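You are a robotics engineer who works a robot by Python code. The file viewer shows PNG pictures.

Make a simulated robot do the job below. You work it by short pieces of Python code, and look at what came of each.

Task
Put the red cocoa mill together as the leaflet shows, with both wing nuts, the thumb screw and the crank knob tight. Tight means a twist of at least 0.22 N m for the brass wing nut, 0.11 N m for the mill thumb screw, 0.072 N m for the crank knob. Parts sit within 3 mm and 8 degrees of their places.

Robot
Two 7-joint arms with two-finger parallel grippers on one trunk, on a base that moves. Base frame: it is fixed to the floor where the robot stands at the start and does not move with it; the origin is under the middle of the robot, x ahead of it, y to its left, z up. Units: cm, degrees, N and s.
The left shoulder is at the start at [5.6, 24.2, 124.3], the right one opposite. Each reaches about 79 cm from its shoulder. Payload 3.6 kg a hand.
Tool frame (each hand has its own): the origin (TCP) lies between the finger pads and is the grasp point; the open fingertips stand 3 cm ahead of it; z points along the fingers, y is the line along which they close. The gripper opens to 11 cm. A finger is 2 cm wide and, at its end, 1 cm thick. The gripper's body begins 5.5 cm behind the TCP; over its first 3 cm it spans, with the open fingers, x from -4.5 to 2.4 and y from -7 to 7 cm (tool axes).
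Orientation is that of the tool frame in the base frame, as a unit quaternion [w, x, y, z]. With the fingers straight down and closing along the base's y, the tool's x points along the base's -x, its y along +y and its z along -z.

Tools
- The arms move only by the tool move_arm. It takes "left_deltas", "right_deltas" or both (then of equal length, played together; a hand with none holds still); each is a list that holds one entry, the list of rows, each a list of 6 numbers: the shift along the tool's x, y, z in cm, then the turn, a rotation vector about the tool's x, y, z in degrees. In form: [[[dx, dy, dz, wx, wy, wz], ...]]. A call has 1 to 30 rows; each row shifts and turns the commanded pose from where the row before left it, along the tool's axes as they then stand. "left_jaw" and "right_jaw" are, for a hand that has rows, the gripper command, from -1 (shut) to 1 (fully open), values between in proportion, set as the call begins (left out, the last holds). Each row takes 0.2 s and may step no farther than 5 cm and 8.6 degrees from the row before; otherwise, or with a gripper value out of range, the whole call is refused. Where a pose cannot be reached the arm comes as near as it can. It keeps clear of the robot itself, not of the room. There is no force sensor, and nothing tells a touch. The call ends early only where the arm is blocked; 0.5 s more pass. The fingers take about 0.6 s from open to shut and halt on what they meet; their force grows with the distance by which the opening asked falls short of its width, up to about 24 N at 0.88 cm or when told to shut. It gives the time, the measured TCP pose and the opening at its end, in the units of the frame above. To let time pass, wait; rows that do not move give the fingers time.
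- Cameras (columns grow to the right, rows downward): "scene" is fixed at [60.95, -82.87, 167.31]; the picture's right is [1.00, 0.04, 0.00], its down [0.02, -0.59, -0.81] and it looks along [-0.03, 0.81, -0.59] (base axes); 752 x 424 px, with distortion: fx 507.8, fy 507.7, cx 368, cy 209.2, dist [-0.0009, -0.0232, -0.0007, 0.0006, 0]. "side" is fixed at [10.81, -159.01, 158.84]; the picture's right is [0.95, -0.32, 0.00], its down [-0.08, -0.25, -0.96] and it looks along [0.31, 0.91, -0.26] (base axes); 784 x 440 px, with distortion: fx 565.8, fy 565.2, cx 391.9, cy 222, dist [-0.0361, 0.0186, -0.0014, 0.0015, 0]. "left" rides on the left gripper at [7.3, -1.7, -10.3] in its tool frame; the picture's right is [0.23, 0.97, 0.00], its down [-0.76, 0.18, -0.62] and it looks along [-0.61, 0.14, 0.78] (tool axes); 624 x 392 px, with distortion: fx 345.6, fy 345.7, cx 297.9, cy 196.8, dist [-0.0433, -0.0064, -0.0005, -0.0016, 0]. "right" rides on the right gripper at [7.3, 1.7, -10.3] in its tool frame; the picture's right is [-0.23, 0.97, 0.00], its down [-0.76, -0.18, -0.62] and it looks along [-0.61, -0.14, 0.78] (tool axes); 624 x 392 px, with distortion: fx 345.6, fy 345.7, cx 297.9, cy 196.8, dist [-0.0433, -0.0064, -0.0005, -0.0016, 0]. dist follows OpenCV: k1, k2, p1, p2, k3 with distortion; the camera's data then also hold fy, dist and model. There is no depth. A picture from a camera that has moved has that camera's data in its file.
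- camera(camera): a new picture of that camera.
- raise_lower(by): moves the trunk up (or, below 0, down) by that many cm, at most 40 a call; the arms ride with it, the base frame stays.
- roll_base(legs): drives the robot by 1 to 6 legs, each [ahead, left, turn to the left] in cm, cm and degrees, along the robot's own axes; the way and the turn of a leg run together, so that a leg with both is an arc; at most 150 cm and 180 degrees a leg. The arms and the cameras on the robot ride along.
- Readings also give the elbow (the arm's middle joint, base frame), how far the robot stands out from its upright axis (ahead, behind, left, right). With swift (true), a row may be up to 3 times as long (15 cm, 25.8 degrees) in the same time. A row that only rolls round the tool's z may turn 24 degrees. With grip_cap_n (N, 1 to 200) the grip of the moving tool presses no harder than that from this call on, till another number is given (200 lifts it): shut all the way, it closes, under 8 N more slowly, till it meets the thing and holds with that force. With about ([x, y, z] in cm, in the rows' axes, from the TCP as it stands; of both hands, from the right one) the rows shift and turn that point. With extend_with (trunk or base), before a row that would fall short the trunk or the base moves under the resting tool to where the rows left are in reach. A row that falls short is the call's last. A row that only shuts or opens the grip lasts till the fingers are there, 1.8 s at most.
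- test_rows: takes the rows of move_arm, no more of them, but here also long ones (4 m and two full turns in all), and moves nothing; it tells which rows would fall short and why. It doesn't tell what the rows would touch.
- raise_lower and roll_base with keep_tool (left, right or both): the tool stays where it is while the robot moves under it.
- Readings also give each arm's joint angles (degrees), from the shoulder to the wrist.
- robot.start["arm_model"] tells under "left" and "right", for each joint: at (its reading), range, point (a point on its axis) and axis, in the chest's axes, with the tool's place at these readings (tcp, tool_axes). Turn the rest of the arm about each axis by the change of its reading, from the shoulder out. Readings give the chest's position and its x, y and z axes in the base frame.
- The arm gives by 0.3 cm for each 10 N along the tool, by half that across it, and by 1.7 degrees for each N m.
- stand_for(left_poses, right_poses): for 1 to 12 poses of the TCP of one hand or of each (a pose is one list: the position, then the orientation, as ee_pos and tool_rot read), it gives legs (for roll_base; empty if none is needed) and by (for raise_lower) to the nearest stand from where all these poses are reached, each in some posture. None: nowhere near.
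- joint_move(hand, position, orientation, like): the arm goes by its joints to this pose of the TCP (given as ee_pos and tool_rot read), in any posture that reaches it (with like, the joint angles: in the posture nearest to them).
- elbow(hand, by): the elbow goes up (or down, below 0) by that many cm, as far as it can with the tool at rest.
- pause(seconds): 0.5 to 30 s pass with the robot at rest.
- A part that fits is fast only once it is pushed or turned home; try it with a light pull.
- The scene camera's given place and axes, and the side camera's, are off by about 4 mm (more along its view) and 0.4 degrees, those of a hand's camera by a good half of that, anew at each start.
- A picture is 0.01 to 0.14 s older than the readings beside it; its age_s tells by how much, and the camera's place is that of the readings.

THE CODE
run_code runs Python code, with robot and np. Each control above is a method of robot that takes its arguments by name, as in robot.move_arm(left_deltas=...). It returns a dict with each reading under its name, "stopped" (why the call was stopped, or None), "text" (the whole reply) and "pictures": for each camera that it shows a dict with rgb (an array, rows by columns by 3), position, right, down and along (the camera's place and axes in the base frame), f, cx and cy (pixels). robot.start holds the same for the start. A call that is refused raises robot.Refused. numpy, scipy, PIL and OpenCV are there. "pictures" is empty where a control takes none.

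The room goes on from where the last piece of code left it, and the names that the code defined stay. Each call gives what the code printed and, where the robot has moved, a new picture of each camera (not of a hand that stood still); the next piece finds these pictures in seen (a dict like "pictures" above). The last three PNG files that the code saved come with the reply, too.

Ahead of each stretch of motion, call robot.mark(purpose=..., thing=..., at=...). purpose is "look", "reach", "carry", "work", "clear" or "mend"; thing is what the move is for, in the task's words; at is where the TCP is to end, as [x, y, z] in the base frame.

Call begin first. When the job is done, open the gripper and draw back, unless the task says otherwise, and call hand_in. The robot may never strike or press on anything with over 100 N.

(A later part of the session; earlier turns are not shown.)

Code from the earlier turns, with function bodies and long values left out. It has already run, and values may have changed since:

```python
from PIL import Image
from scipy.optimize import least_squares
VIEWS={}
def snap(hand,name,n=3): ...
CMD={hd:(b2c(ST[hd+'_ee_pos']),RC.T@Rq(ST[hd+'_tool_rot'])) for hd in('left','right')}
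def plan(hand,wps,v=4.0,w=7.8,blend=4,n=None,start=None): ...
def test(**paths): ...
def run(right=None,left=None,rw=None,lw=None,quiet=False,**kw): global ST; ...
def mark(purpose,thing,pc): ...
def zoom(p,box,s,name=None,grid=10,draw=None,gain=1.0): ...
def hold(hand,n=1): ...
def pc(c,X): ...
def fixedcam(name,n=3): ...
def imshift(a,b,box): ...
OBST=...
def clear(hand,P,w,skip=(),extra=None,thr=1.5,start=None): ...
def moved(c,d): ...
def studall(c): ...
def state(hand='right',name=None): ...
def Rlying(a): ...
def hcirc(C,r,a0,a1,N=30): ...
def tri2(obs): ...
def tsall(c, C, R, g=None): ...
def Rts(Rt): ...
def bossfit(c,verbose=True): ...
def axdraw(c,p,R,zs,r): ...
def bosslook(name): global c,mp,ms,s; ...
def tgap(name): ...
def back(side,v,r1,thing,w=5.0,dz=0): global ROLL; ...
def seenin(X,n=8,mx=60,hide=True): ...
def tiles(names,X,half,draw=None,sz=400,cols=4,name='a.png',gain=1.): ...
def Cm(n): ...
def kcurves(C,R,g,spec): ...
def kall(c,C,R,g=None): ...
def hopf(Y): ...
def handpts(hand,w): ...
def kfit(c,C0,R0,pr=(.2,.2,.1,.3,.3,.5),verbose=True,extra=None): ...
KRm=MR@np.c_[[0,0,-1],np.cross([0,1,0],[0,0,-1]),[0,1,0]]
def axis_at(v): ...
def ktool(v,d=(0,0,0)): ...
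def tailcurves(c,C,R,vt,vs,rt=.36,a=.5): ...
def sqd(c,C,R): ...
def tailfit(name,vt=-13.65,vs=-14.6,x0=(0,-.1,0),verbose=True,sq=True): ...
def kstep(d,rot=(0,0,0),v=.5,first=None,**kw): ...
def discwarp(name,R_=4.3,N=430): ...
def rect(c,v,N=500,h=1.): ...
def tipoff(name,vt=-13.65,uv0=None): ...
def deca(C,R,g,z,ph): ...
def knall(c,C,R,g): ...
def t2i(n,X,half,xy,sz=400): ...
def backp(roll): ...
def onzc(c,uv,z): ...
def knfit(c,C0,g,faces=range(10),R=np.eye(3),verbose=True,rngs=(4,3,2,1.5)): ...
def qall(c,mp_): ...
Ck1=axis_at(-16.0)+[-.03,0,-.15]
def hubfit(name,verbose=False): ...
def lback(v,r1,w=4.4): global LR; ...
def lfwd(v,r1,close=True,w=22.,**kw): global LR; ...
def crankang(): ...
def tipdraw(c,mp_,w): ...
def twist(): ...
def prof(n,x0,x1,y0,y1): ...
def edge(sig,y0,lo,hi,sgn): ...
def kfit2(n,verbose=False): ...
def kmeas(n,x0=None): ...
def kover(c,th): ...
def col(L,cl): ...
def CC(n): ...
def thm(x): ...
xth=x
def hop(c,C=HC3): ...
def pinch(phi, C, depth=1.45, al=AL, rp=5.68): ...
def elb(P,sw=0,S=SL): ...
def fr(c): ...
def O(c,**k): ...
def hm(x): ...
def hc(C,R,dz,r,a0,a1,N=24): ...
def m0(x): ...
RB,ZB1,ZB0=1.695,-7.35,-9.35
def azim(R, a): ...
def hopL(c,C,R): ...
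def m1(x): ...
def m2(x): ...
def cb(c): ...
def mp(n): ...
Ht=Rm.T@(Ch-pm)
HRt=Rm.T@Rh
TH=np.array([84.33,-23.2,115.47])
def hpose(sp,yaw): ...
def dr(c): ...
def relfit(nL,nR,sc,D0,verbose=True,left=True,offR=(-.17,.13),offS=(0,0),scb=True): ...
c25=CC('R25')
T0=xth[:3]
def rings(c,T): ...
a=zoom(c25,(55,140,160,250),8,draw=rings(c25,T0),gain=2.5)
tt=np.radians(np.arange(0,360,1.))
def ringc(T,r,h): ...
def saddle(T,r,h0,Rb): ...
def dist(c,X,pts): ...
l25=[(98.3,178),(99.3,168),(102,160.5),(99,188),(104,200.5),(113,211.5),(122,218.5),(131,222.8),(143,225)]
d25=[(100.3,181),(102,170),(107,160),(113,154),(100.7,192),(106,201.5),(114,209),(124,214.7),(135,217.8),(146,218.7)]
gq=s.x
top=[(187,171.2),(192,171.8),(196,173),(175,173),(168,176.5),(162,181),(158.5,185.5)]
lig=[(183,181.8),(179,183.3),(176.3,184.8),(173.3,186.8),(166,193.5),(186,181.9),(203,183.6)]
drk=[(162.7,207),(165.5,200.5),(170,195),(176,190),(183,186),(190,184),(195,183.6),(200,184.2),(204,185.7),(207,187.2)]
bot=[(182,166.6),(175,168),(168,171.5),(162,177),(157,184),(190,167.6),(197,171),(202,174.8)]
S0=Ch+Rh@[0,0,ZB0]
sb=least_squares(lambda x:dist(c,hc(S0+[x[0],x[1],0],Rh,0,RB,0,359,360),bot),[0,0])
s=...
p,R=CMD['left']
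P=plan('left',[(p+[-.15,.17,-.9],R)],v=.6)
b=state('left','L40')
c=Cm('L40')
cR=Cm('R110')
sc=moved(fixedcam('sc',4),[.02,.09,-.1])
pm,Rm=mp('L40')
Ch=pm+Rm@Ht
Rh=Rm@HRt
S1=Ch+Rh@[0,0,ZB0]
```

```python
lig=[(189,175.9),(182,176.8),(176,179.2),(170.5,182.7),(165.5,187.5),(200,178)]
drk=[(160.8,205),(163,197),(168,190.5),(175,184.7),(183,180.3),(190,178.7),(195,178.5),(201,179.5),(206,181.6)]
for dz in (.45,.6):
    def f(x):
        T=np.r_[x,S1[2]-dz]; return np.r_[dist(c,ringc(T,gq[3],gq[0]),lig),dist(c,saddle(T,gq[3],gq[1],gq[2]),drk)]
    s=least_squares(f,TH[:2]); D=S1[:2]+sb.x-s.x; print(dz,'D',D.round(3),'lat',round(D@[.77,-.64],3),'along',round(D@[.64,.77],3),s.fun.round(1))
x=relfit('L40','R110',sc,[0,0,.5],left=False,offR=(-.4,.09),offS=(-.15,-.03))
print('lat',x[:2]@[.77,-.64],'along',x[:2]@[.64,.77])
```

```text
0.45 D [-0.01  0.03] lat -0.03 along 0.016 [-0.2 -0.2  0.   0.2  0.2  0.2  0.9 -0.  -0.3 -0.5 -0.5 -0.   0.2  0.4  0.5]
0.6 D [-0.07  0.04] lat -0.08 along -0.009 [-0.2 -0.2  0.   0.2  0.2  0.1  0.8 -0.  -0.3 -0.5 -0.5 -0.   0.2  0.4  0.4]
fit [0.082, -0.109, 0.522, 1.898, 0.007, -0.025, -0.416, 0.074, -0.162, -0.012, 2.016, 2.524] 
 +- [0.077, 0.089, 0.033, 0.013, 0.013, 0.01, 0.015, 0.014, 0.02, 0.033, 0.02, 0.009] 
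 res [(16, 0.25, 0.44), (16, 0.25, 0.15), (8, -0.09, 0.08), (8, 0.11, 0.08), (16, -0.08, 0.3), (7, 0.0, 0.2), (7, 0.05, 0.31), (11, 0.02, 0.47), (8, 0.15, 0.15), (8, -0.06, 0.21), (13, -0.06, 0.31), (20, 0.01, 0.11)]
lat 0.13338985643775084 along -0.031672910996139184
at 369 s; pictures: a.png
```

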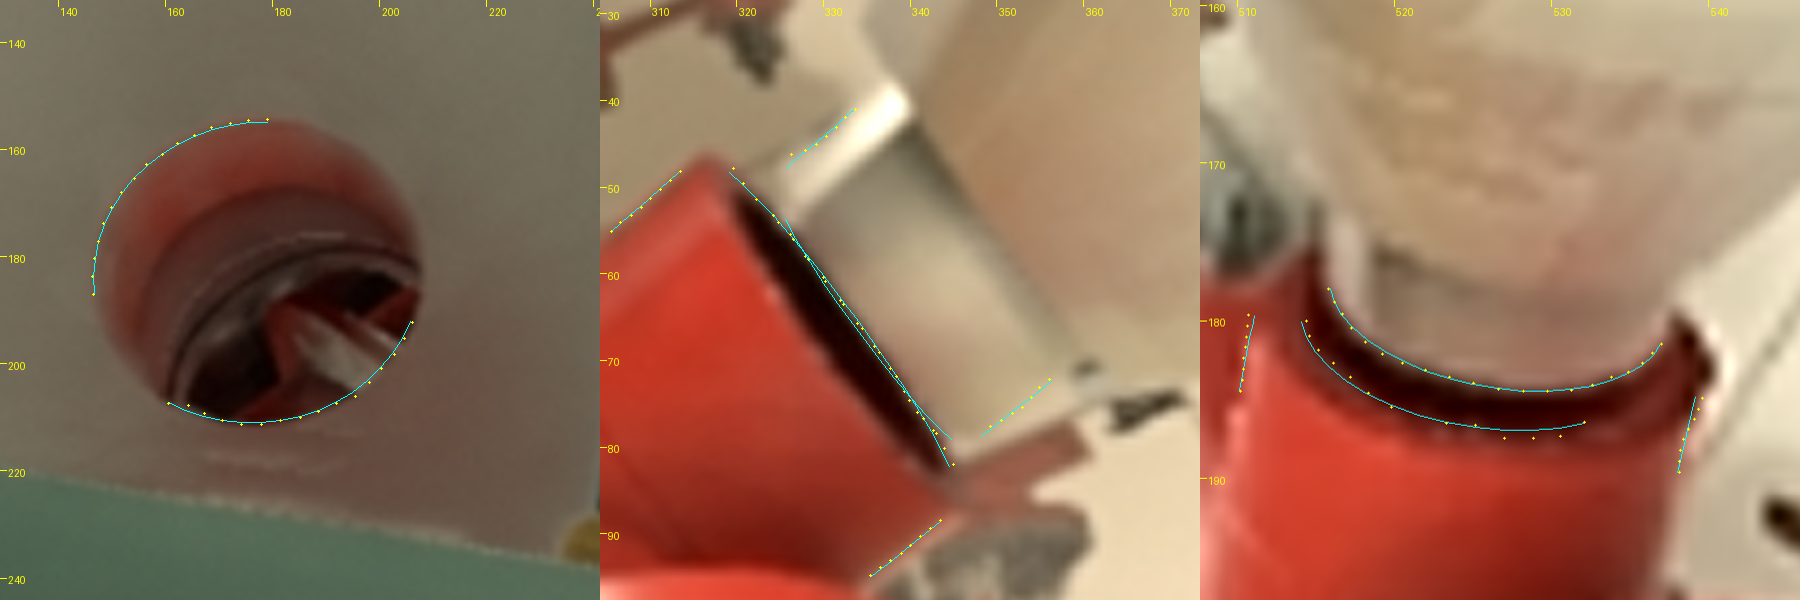

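```python
p,R=CMD['left']; 
P=plan('left',[(p+[-.04,.03,-1.15],R)],v=.45)
run(left=P,quiet=True)
b=state('left','L41'); snap('right','R111')
c=Cm('L41'); cR=Cm('R111'); sc=moved(fixedcam('sc',3),[.02,.09,-.1])
pm,Rm=mp('L41'); Ch=pm+Rm@Ht; Rh=Rm@HRt; S2=Ch+Rh@[0,0,ZB0]; print('spout pred',S2,'moved',S2-S1,Rh[:,2].round(3))
print('hopper shift in hand',imshift(VIEWS['L40'],VIEWS['L41'],(250,20,300,108)))
tiles([c,cR,sc],TH+[0,0,.3],3.2,cols=3,sz=600,name='a.png',gain=1.4)
```

```text
tool err xyz [ 0.14 -0.25 -0.01] rot [-0.29 -0.02 -0.19] uvz [0.23 0.1  0.13] w 0.1 v -25.56 j7 -10.6 elb [ 58.7   6.2 117.7] t 369.7
spout pred [ 84.33 -22.94 114.76] moved [ 0.09 -0.02 -1.04] [0. 0. 1.]
hopper shift in hand (array([-0.4 , -1.22], dtype=float32), 0.966)
at 370 s; pictures: scene, left, side, a.png
```

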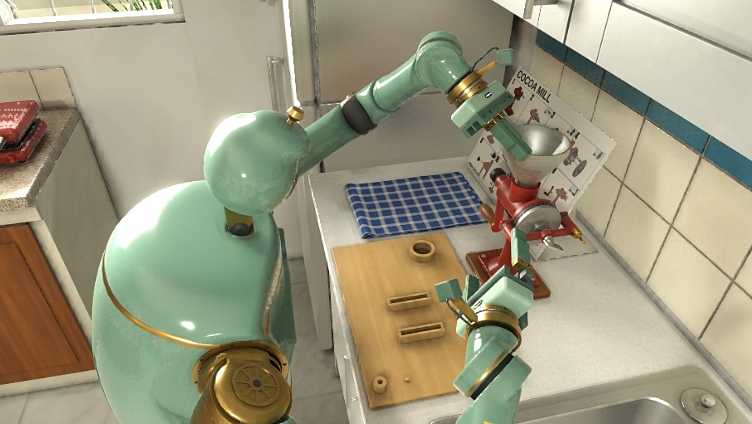

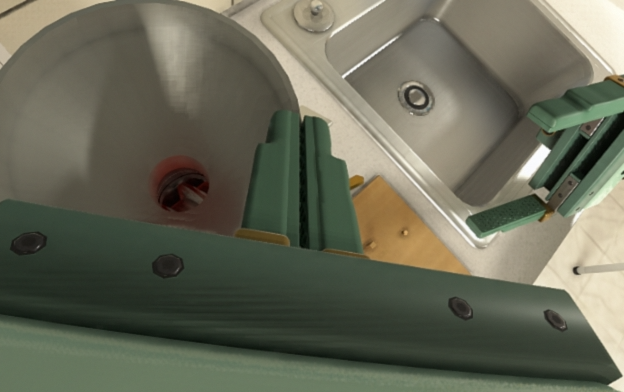

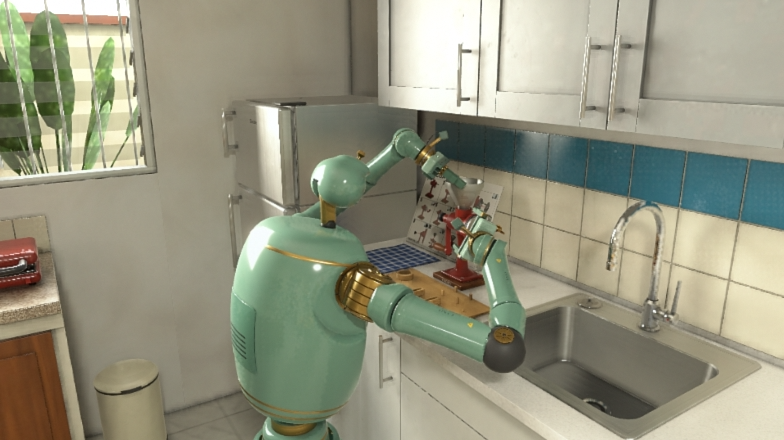

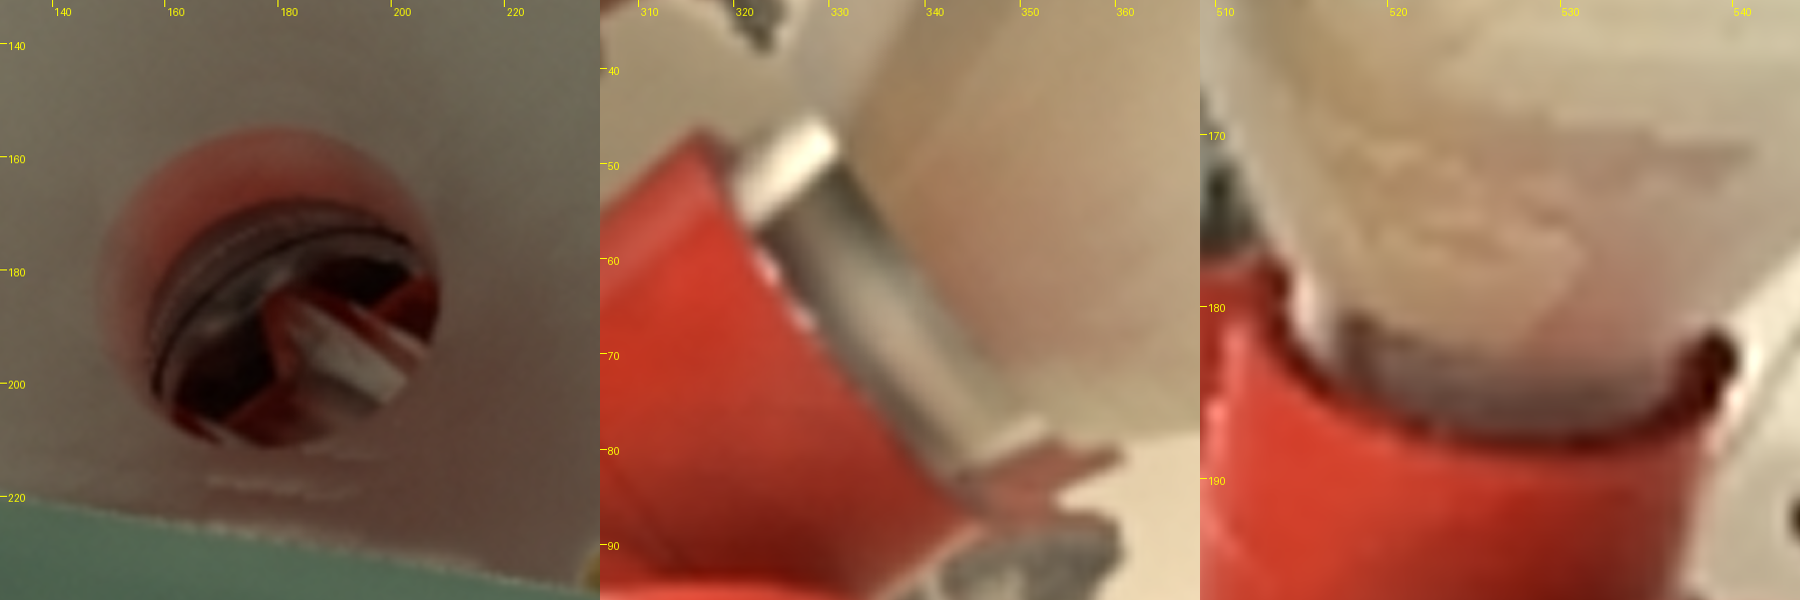

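```python
p,R=CMD['left']; 
P=plan('left',[(p+[-.08,0,-1.3],R)],v=.45)
run(left=P,quiet=True)
b=state('left','L42'); snap('right','R112')
c=Cm('L42'); cR=Cm('R112'); sc=moved(fixedcam('sc',3),[.02,.09,-.1])
pm,Rm=mp('L42'); Ch=pm+Rm@Ht; Rh=Rm@HRt; S3=Ch+Rh@[0,0,ZB0]; print('spout pred',S3,'moved',S3-S2,Rh[:,2].round(3))
tiles([c,cR,sc],TH+[0,0,.3],3.2,cols=3,sz=600,name='a.png',gain=1.4)
```

```text
tool err xyz [ 0.11 -0.15  0.  ] rot [-0.23 -0.08 -0.14] uvz [0.16 0.04 0.09] w 0.06 v -25.62 j7 -9.2 elb [ 58.8   6.5 116.9] t 370.9
spout pred [ 84.18 -22.98 113.44] moved [-0.15 -0.04 -1.33] [0. 0. 1.]
at 371 s; pictures: scene, left, side, a.png
```

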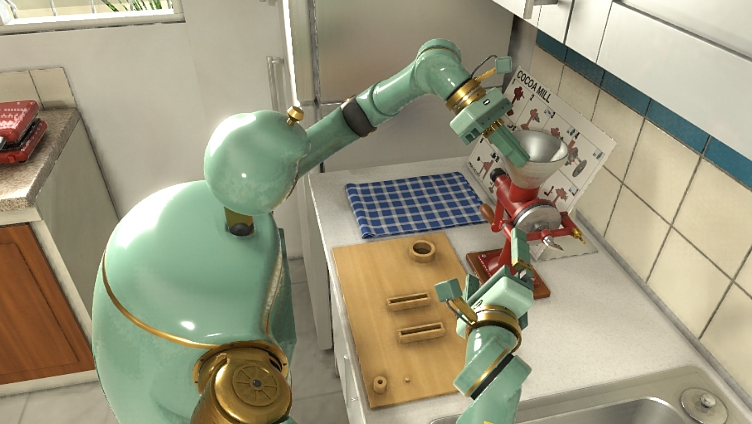

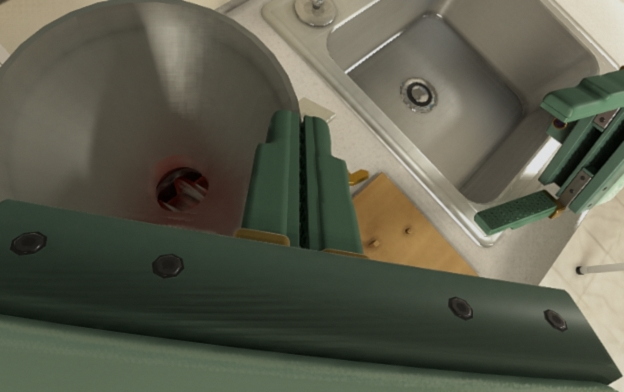

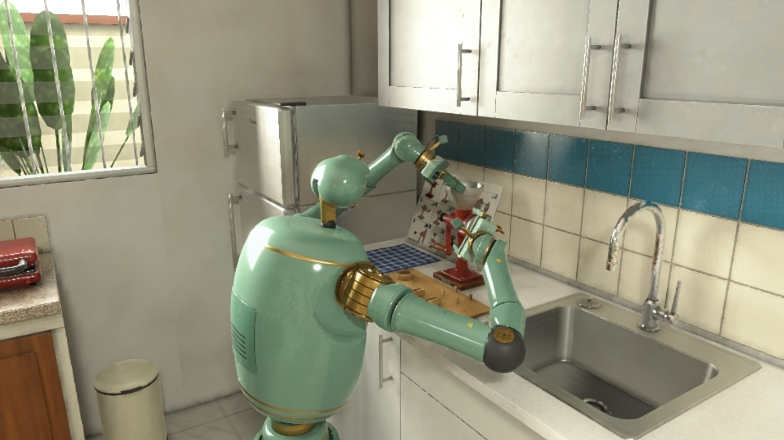

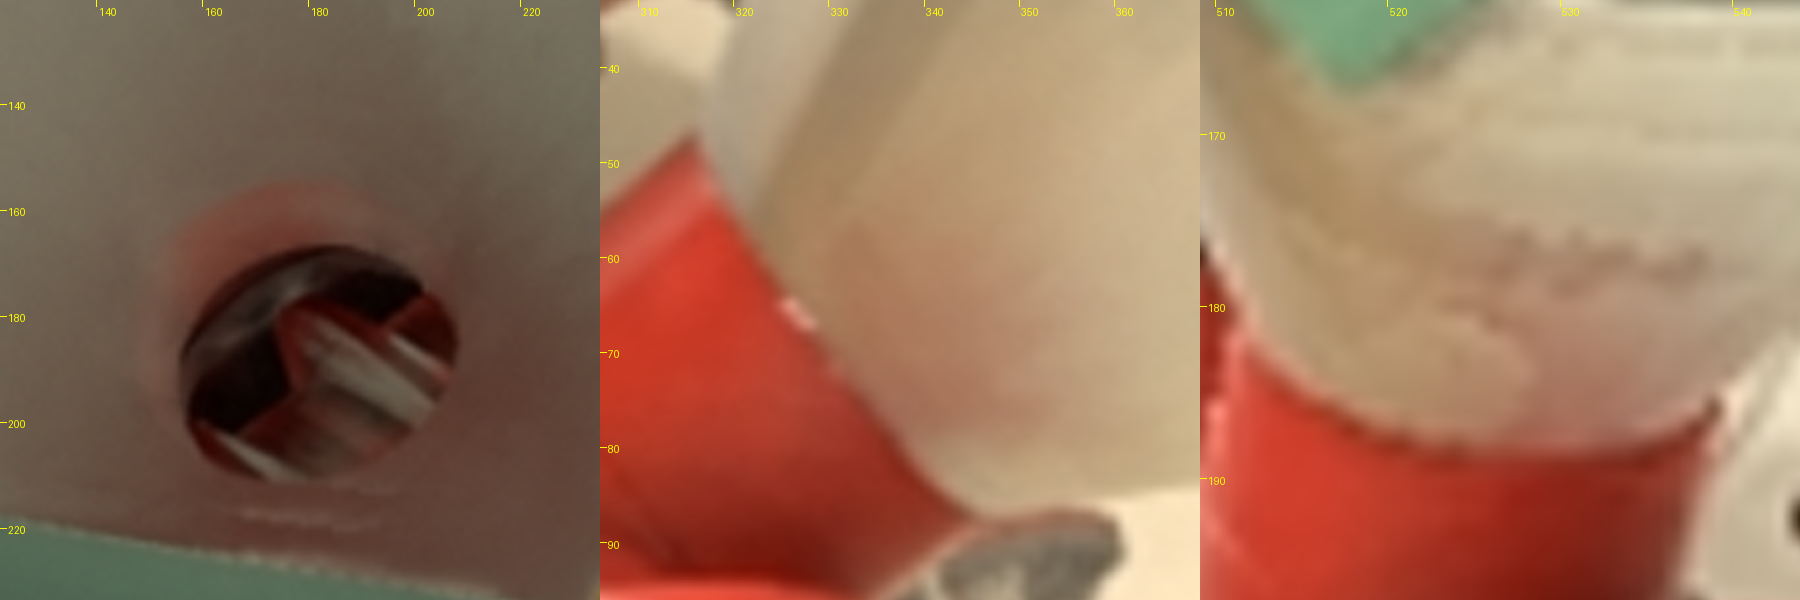

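```python
p,R=CMD['left']
mark('work','hopper',p+[0,0,-.2])
run(left=[(p+[0,0,-.1],R),(p+[0,0,-.2],R)],quiet=True)
b=state('left','L43'); snap('right','R113')
print('cone shift in right view',imshift(VIEWS['R112'],VIEWS['R113'],(312,15,335,45)))
c=Cm('L43'); cR=Cm('R113')
tiles([c,cR],TH+[0,0,.3],3.2,cols=2,sz=600,name='a.png',gain=1.4)
p,R=CMD['left']
HS=np.array([84.28,-23.05,122.85])
def hopon(Y):
    r=np.hypot(Y[:,0]-HS[0],Y[:,1]-HS[1]); z=Y[:,2]-HS[2]
    prof=np.vstack([np.linspace([5.8,0],[5.8,-1.5],10),np.linspace([5.8,-1.5],[2.3,-7.6],40)])
    return np.min(np.hypot(r[:,None]-prof[:,0],z[:,None]-prof[:,1]),axis=1)-.16
OBST['hopon']=hopon; OBST.pop('hopper',None)
wl=[(p-R[:,2]*4+[0,0,.6],R),(np.array([68,-13.5,127.5]),R)]
PW=plan('left',wl,v=2.6,blend=2)
for w_ in (5,11): clear('left',PW,w_,thr=2.5)
test(left=PW); print(elb(PW,15)[-1])
```

```text
tool err xyz [ 0.24  0.05 -0.13] rot [-0.07  0.26  0.03] uvz [-0.02 -0.06  0.27] w 0.06 v -25.72 j7 -8.9 elb [ 58.9   6.7 116.9] t 371.5
cone shift in right view (array([-0.06,  0.28], dtype=float32), 0.968)
clear {('finger', 'hopon'): (1.08, 2.5)}
clear {('finger', 'hopon'): (1.29, 3.0)}
{'left': 9} every row is in reach
[ 44.58  18.46 119.73]
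at 371 s; pictures: scene, side, a.png
```

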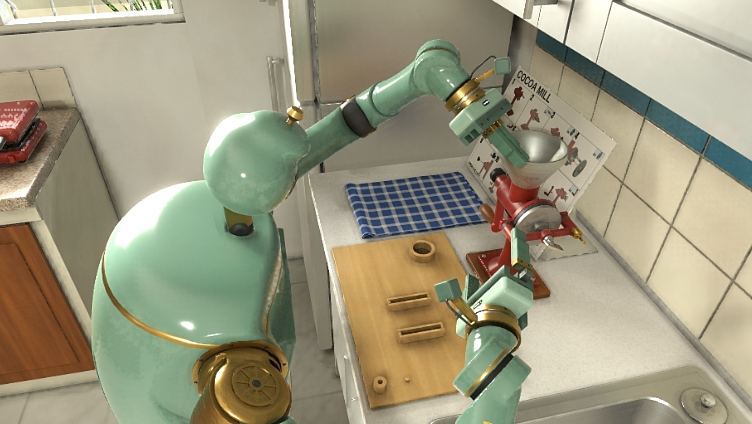

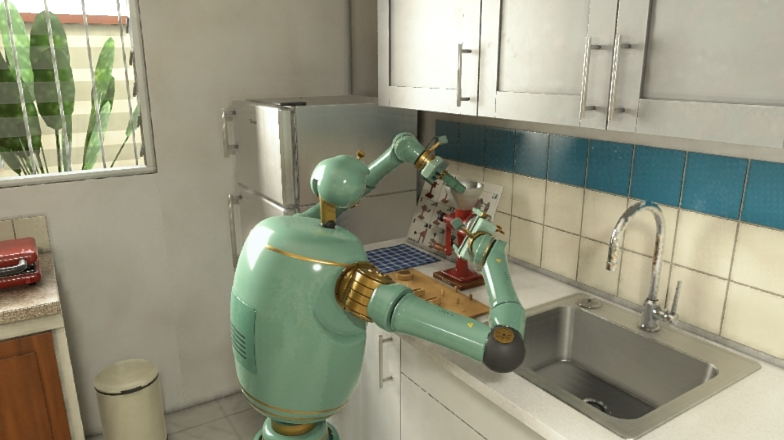

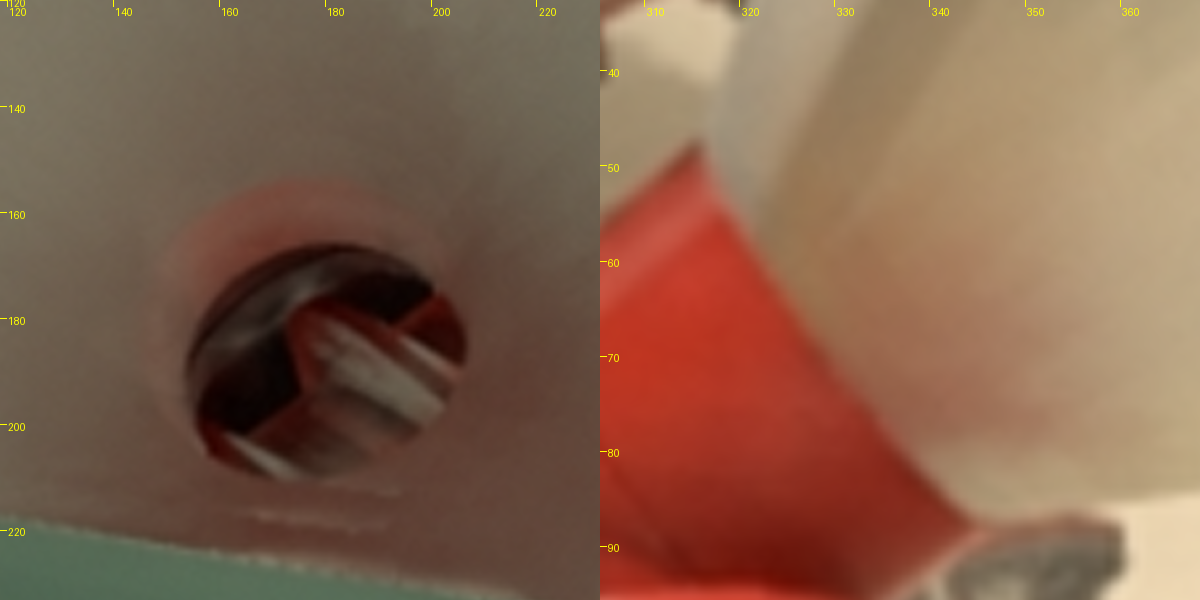

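```python
wl=[(p-R[:,2]*4+[0,0,1.2],R),(np.array([68,-13.5,128.]),R)]
PW=plan('left',wl,v=2.6,blend=2)
clear('left',PW,11,thr=2.5)
mark('clear','hopper',wl[-1][0])
run(left=hold('left',2)+PW,lw=11)
state('left','L44'); snap('right','R114')
c=Cm('L44'); cR=Cm('R114'); sc=moved(fixedcam('sc',4),[.02,.09,-.1]); sd=fixedcam('sd',4)
def dr(c): return [(pc(c,hcirc(HS+[0,0,dz],r,0,360,60)),(0,255,255),'line') for dz,r in((0,5.945),(-7.65,2.6))]
tiles([c,cR,sc,sd],[84.3,-23,110],16,cols=2,sz=800,name='a.png',gain=1.15)
tiles([c,cR,sc,sd],[84.3,-23,119.5],8,cols=2,sz=600,name='b.png',gain=1.15,draw=dr)
```

```text
clear {('finger', 'hopon'): (1.86, 3.5), ('cam', 'cab'): (2.15, 2.5)}
left t 374.7 tcp [ 68.26 -13.32 128.28] err [0.26 0.18 0.28] [-0.3   0.14 -0.1 ] w 10.99 q [122.0, 52.5, -49.4, 107.3, -105.3, 100.7, -14.3] elb [ 51.11  16.35 117.43]
tool err xyz [ 0.22 -0.3  -0.14] rot [-0.32  0.04 -0.21] uvz [0.23 0.18 0.26] w 10.99 v -13.32 j7 -14.3 elb [ 51.1  16.4 117.4] t 374.7
at 375 s; pictures: scene, left, side, a.png, b.png
```

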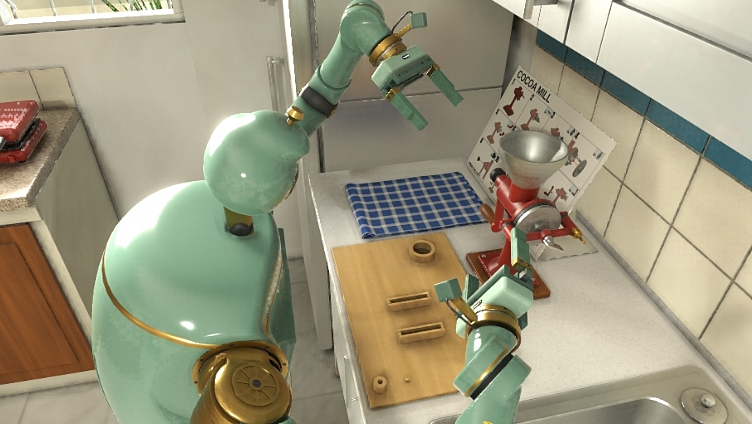

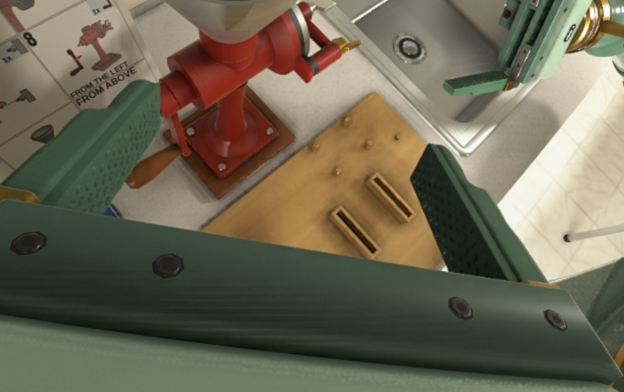

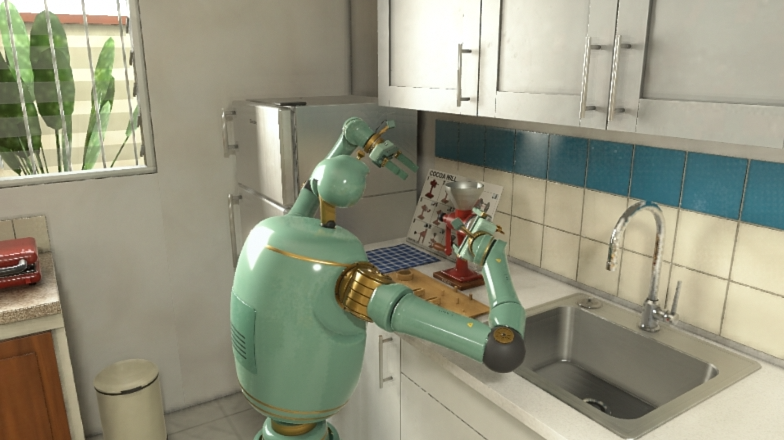

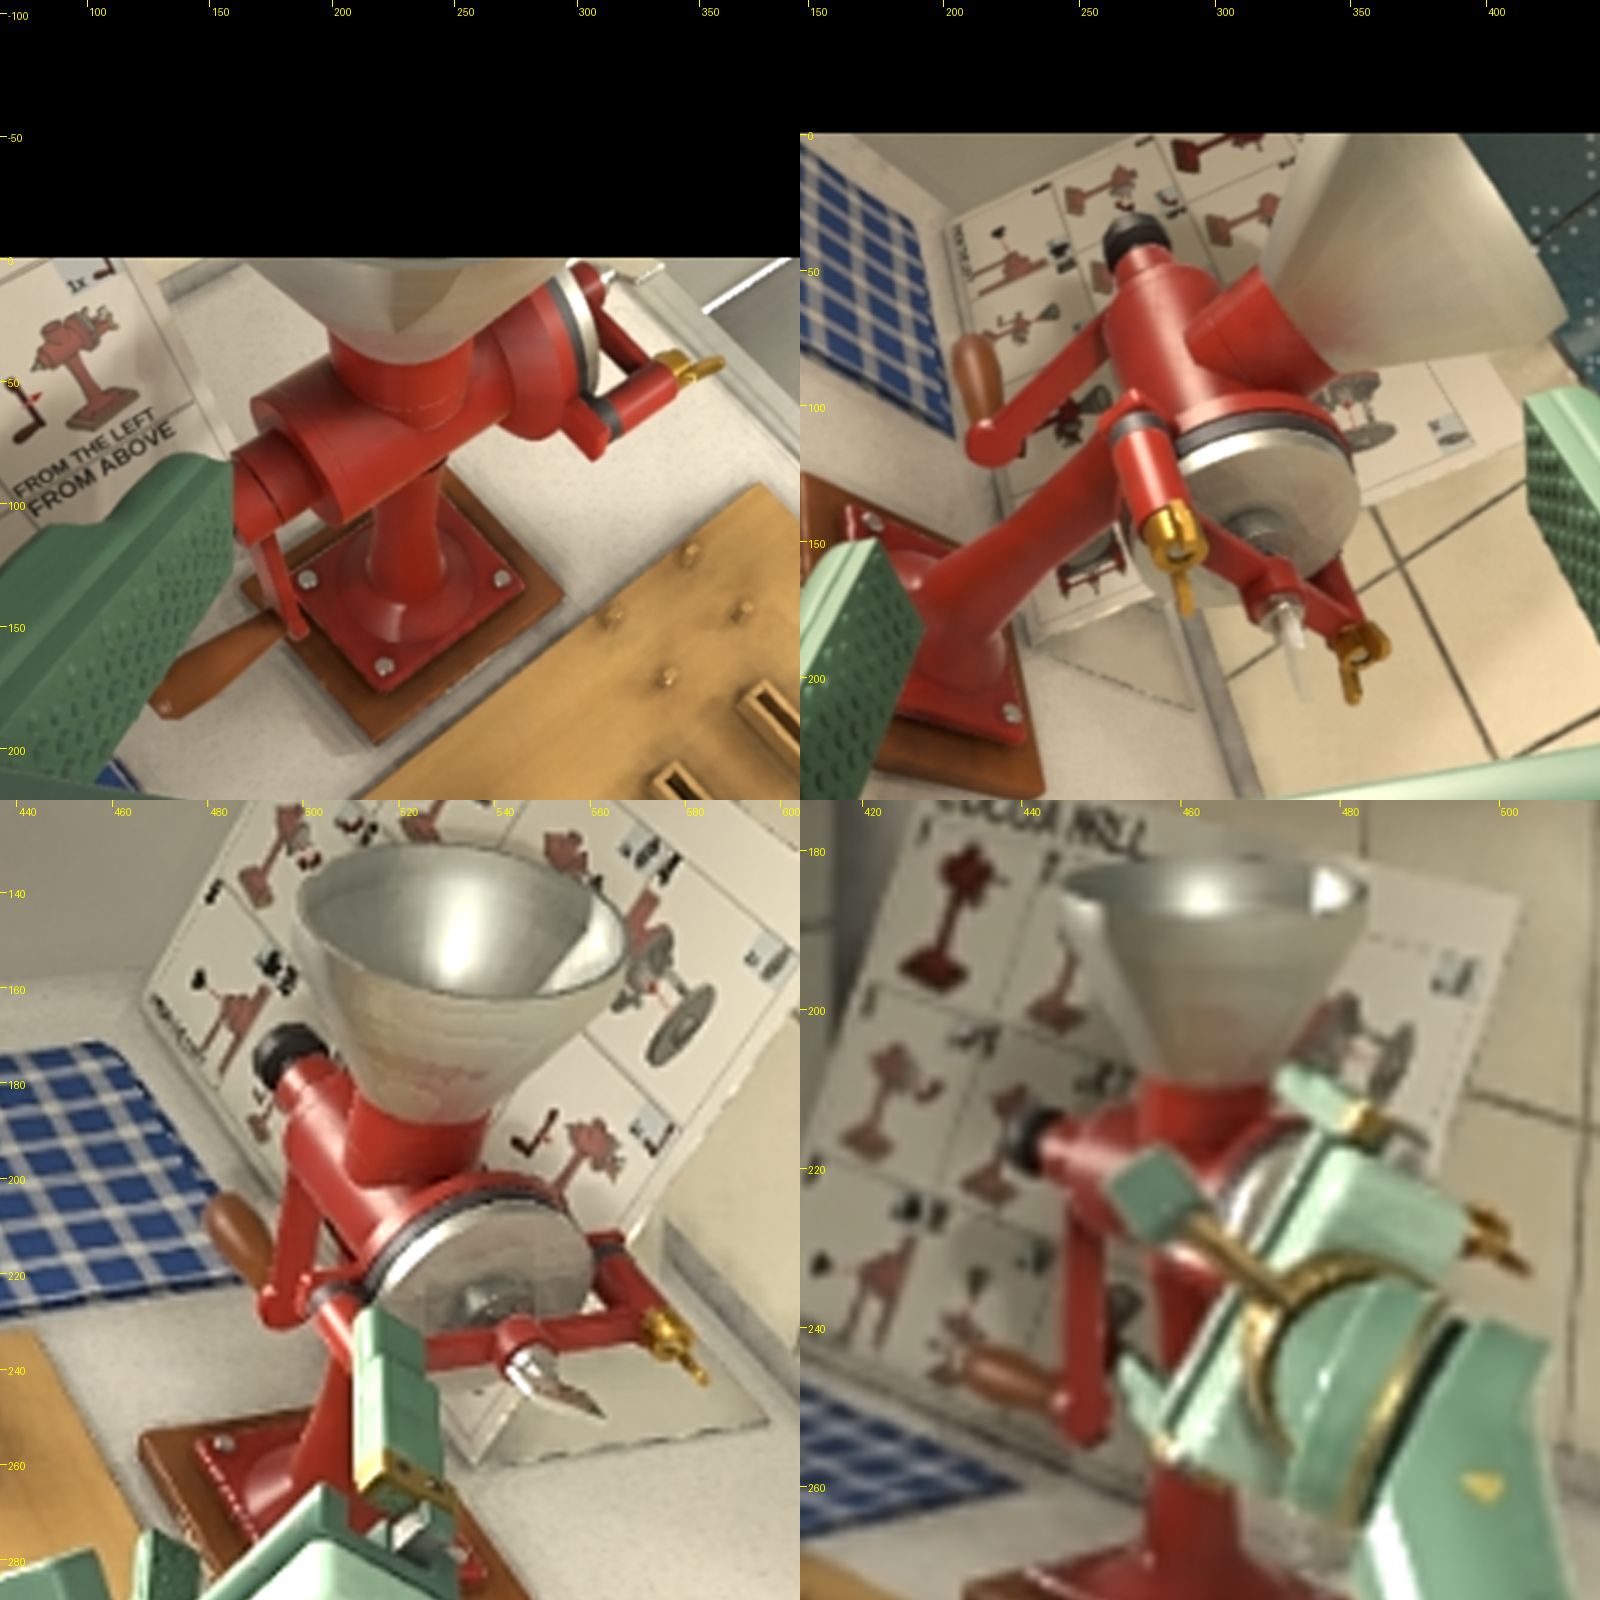

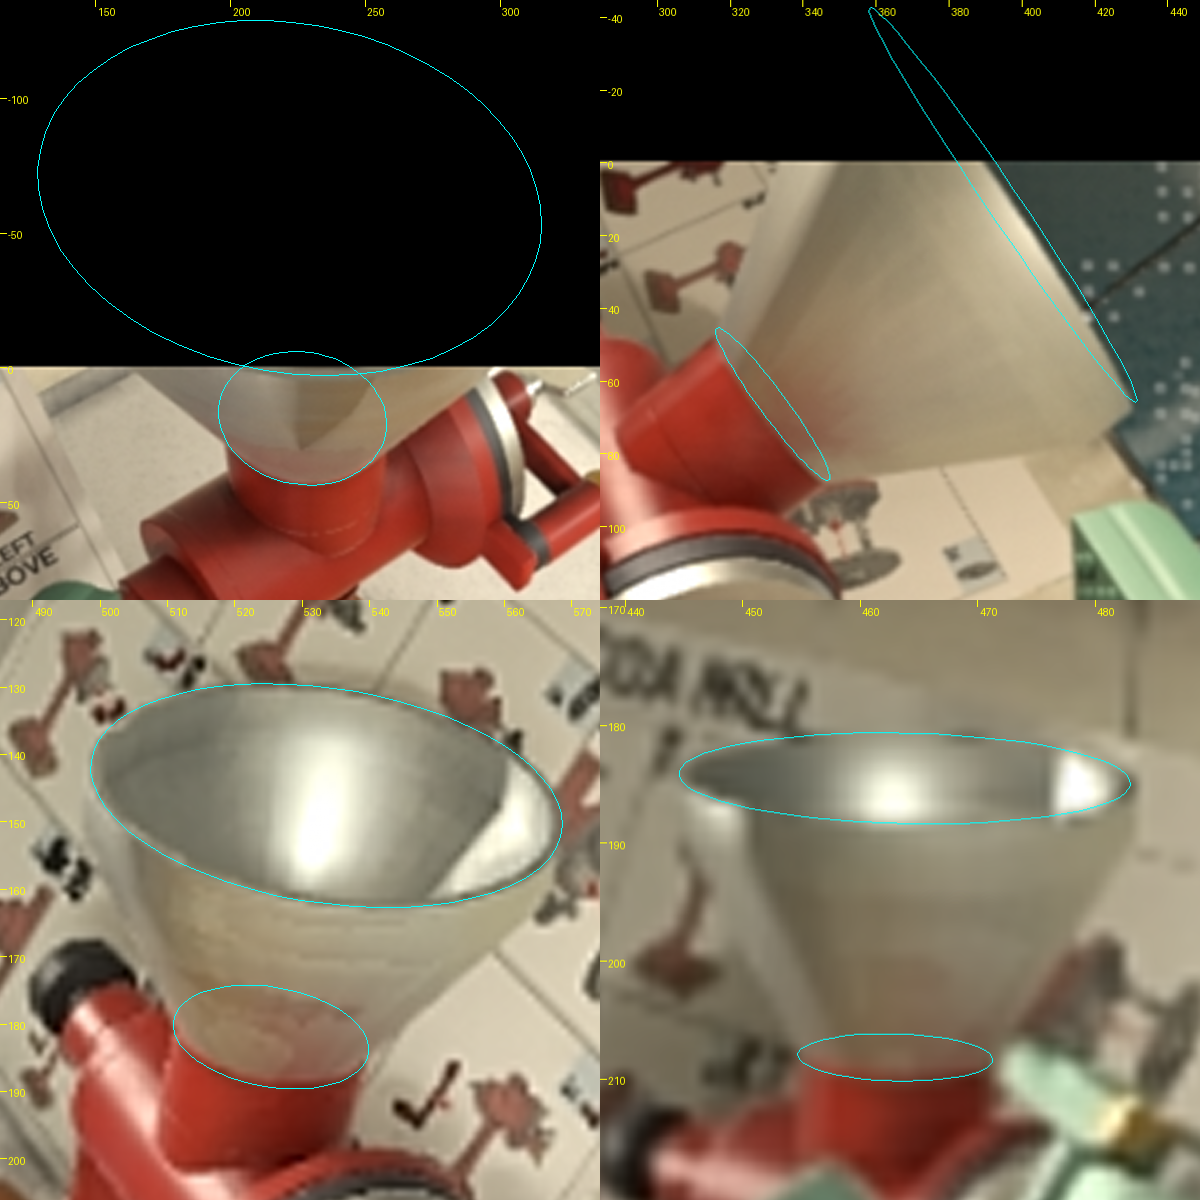

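```python
def dk(c): return kall(c,Ck1,KRm)
tiles([c,cR,sc],[84.3,-15,104],8,cols=3,sz=550,name='a.png',gain=1.2,draw=dk)
tiles([Cm('R100'),Cm('R101'),Cm('R105'),Cm('R106'),cR,sc],[84.33,-33,110],9,cols=3,sz=500,name='b.png',gain=1.15)
s0=robot.start['pictures']['scene']['rgb']; d0=robot.start['pictures']['side']['rgb']
top=np.hstack([np.asarray(s0,np.uint8),np.asarray(sc['rgb']).astype(np.uint8)]); bot=np.hstack([np.asarray(d0,np.uint8)[:, :752],np.asarray(sd['rgb']).astype(np.uint8)[:, :752]])
Image.fromarray(np.vstack([top,bot])).save('c.png')
```

```text
at 375 s; pictures: a.png, b.png, c.png
```

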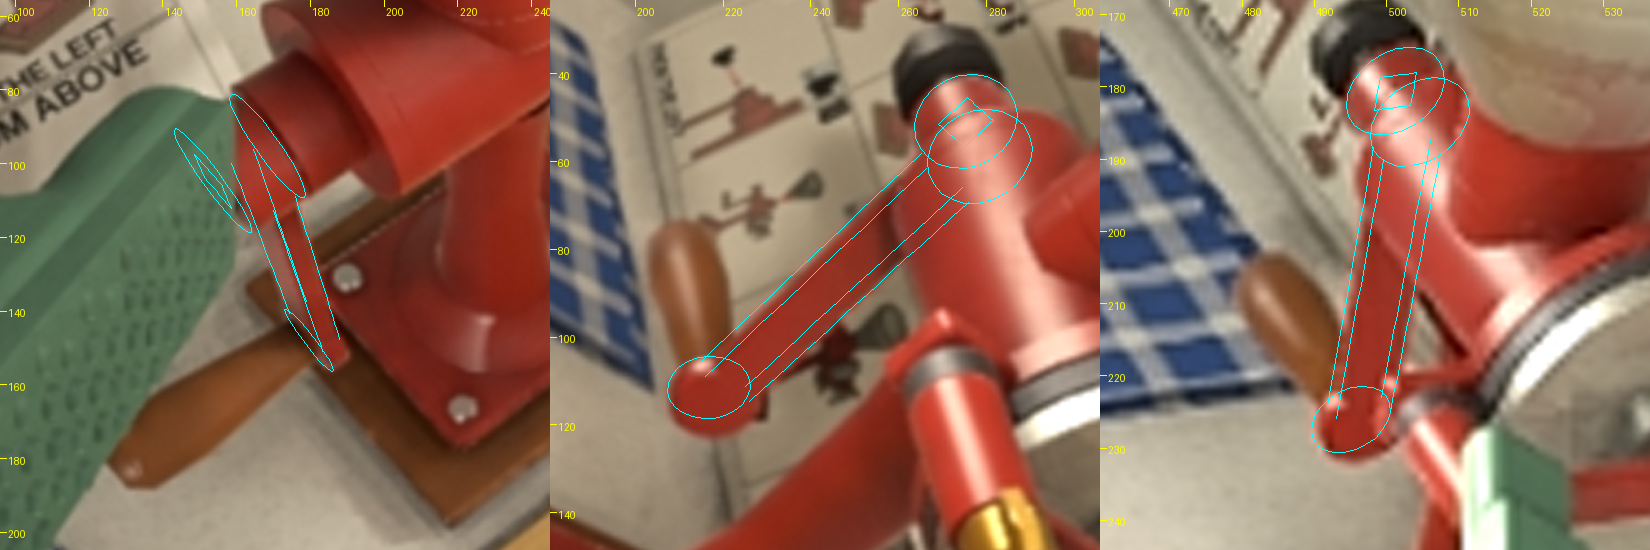

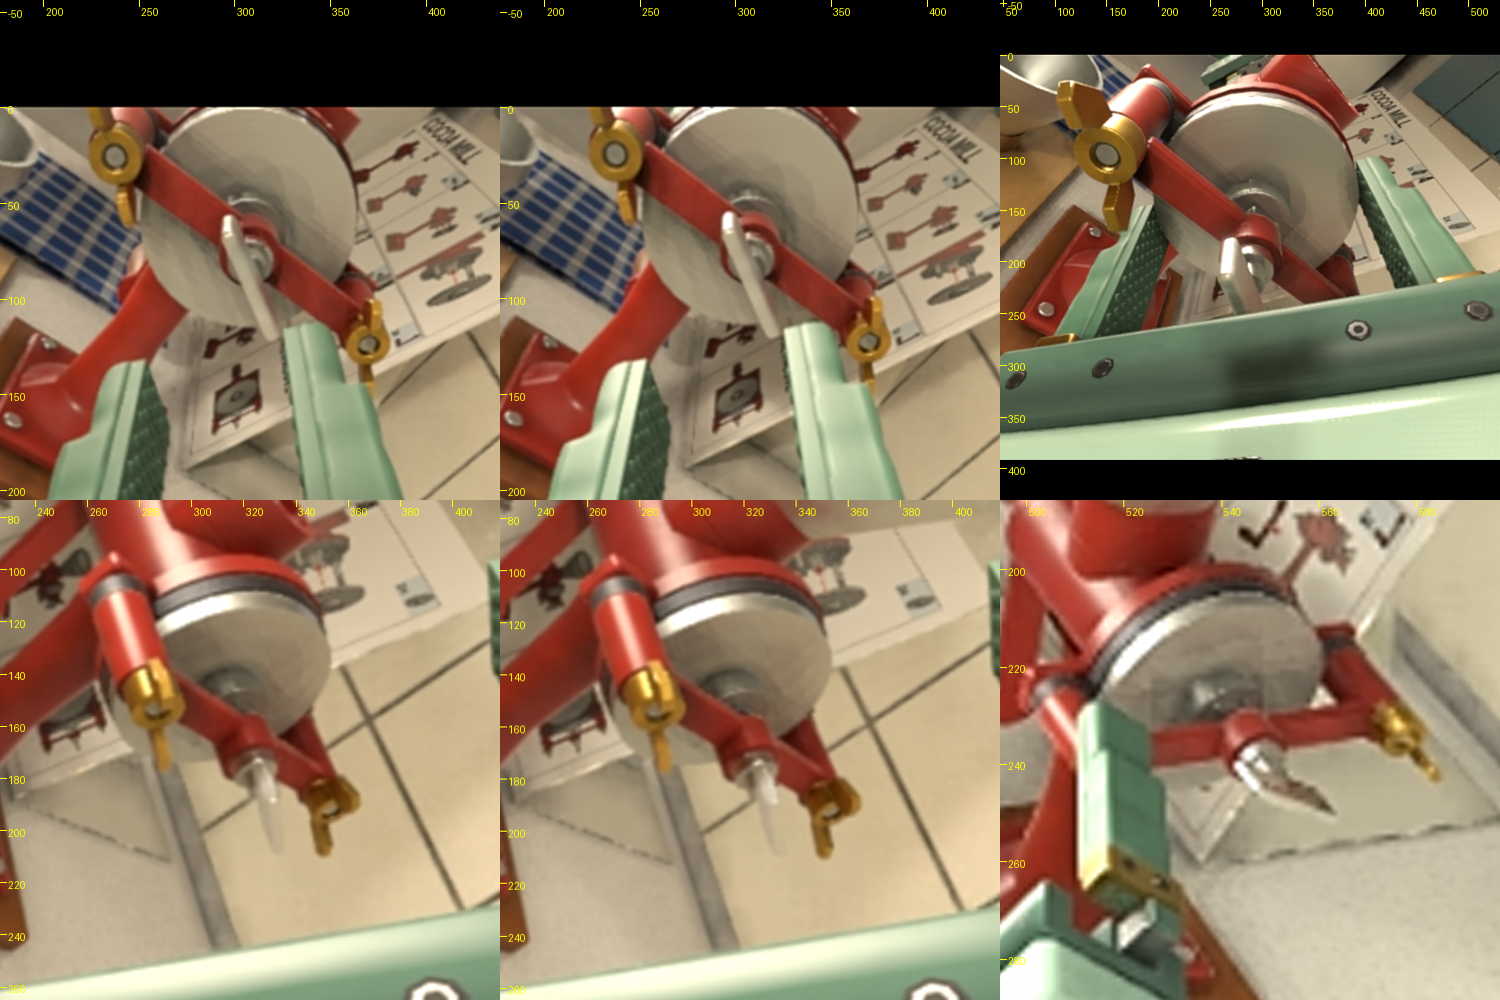

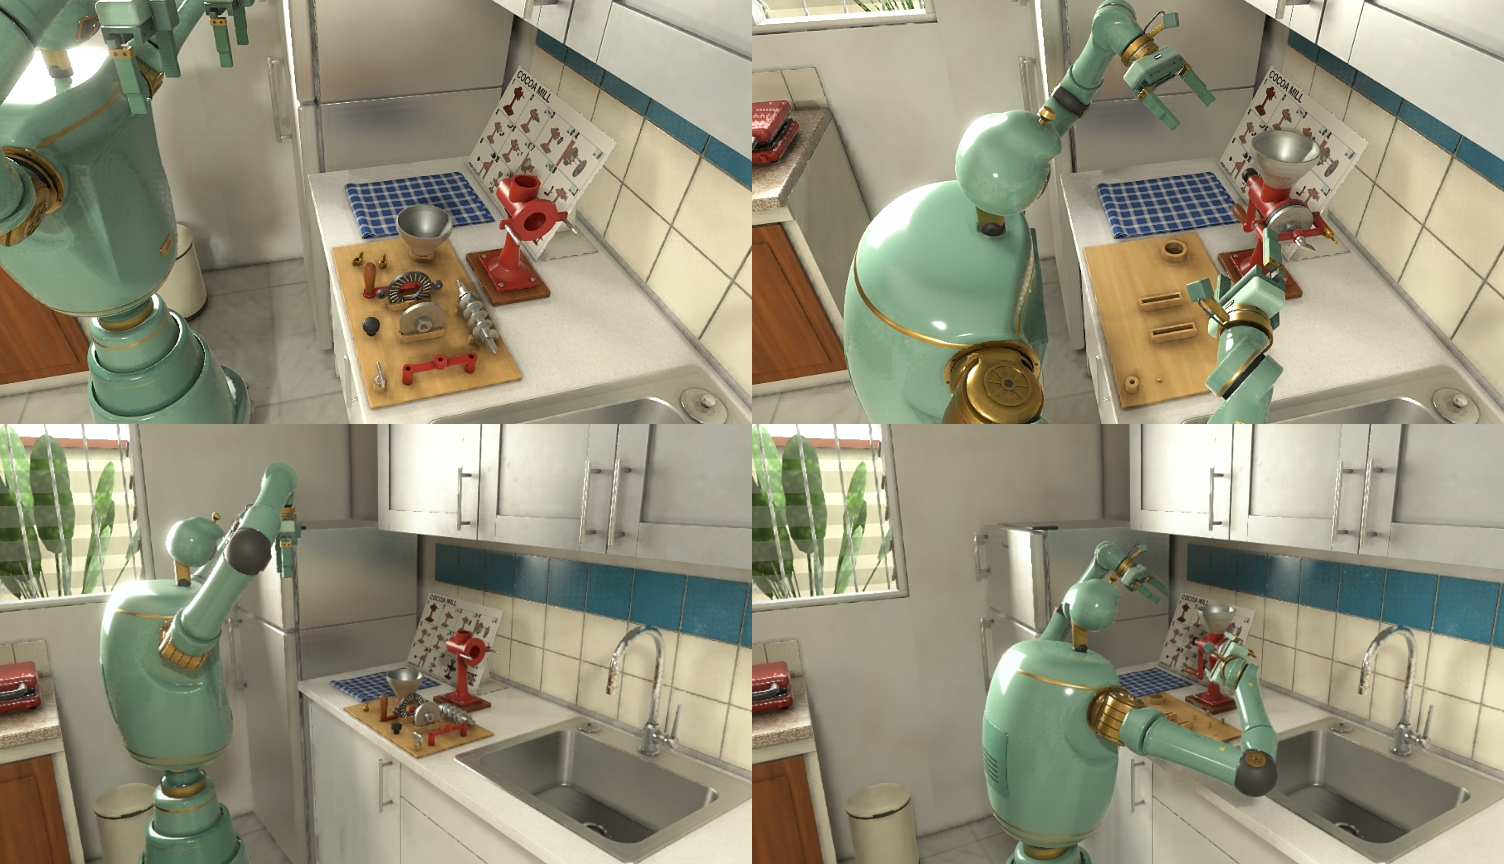

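Request:
hand_in()

```text
Handed in.
```

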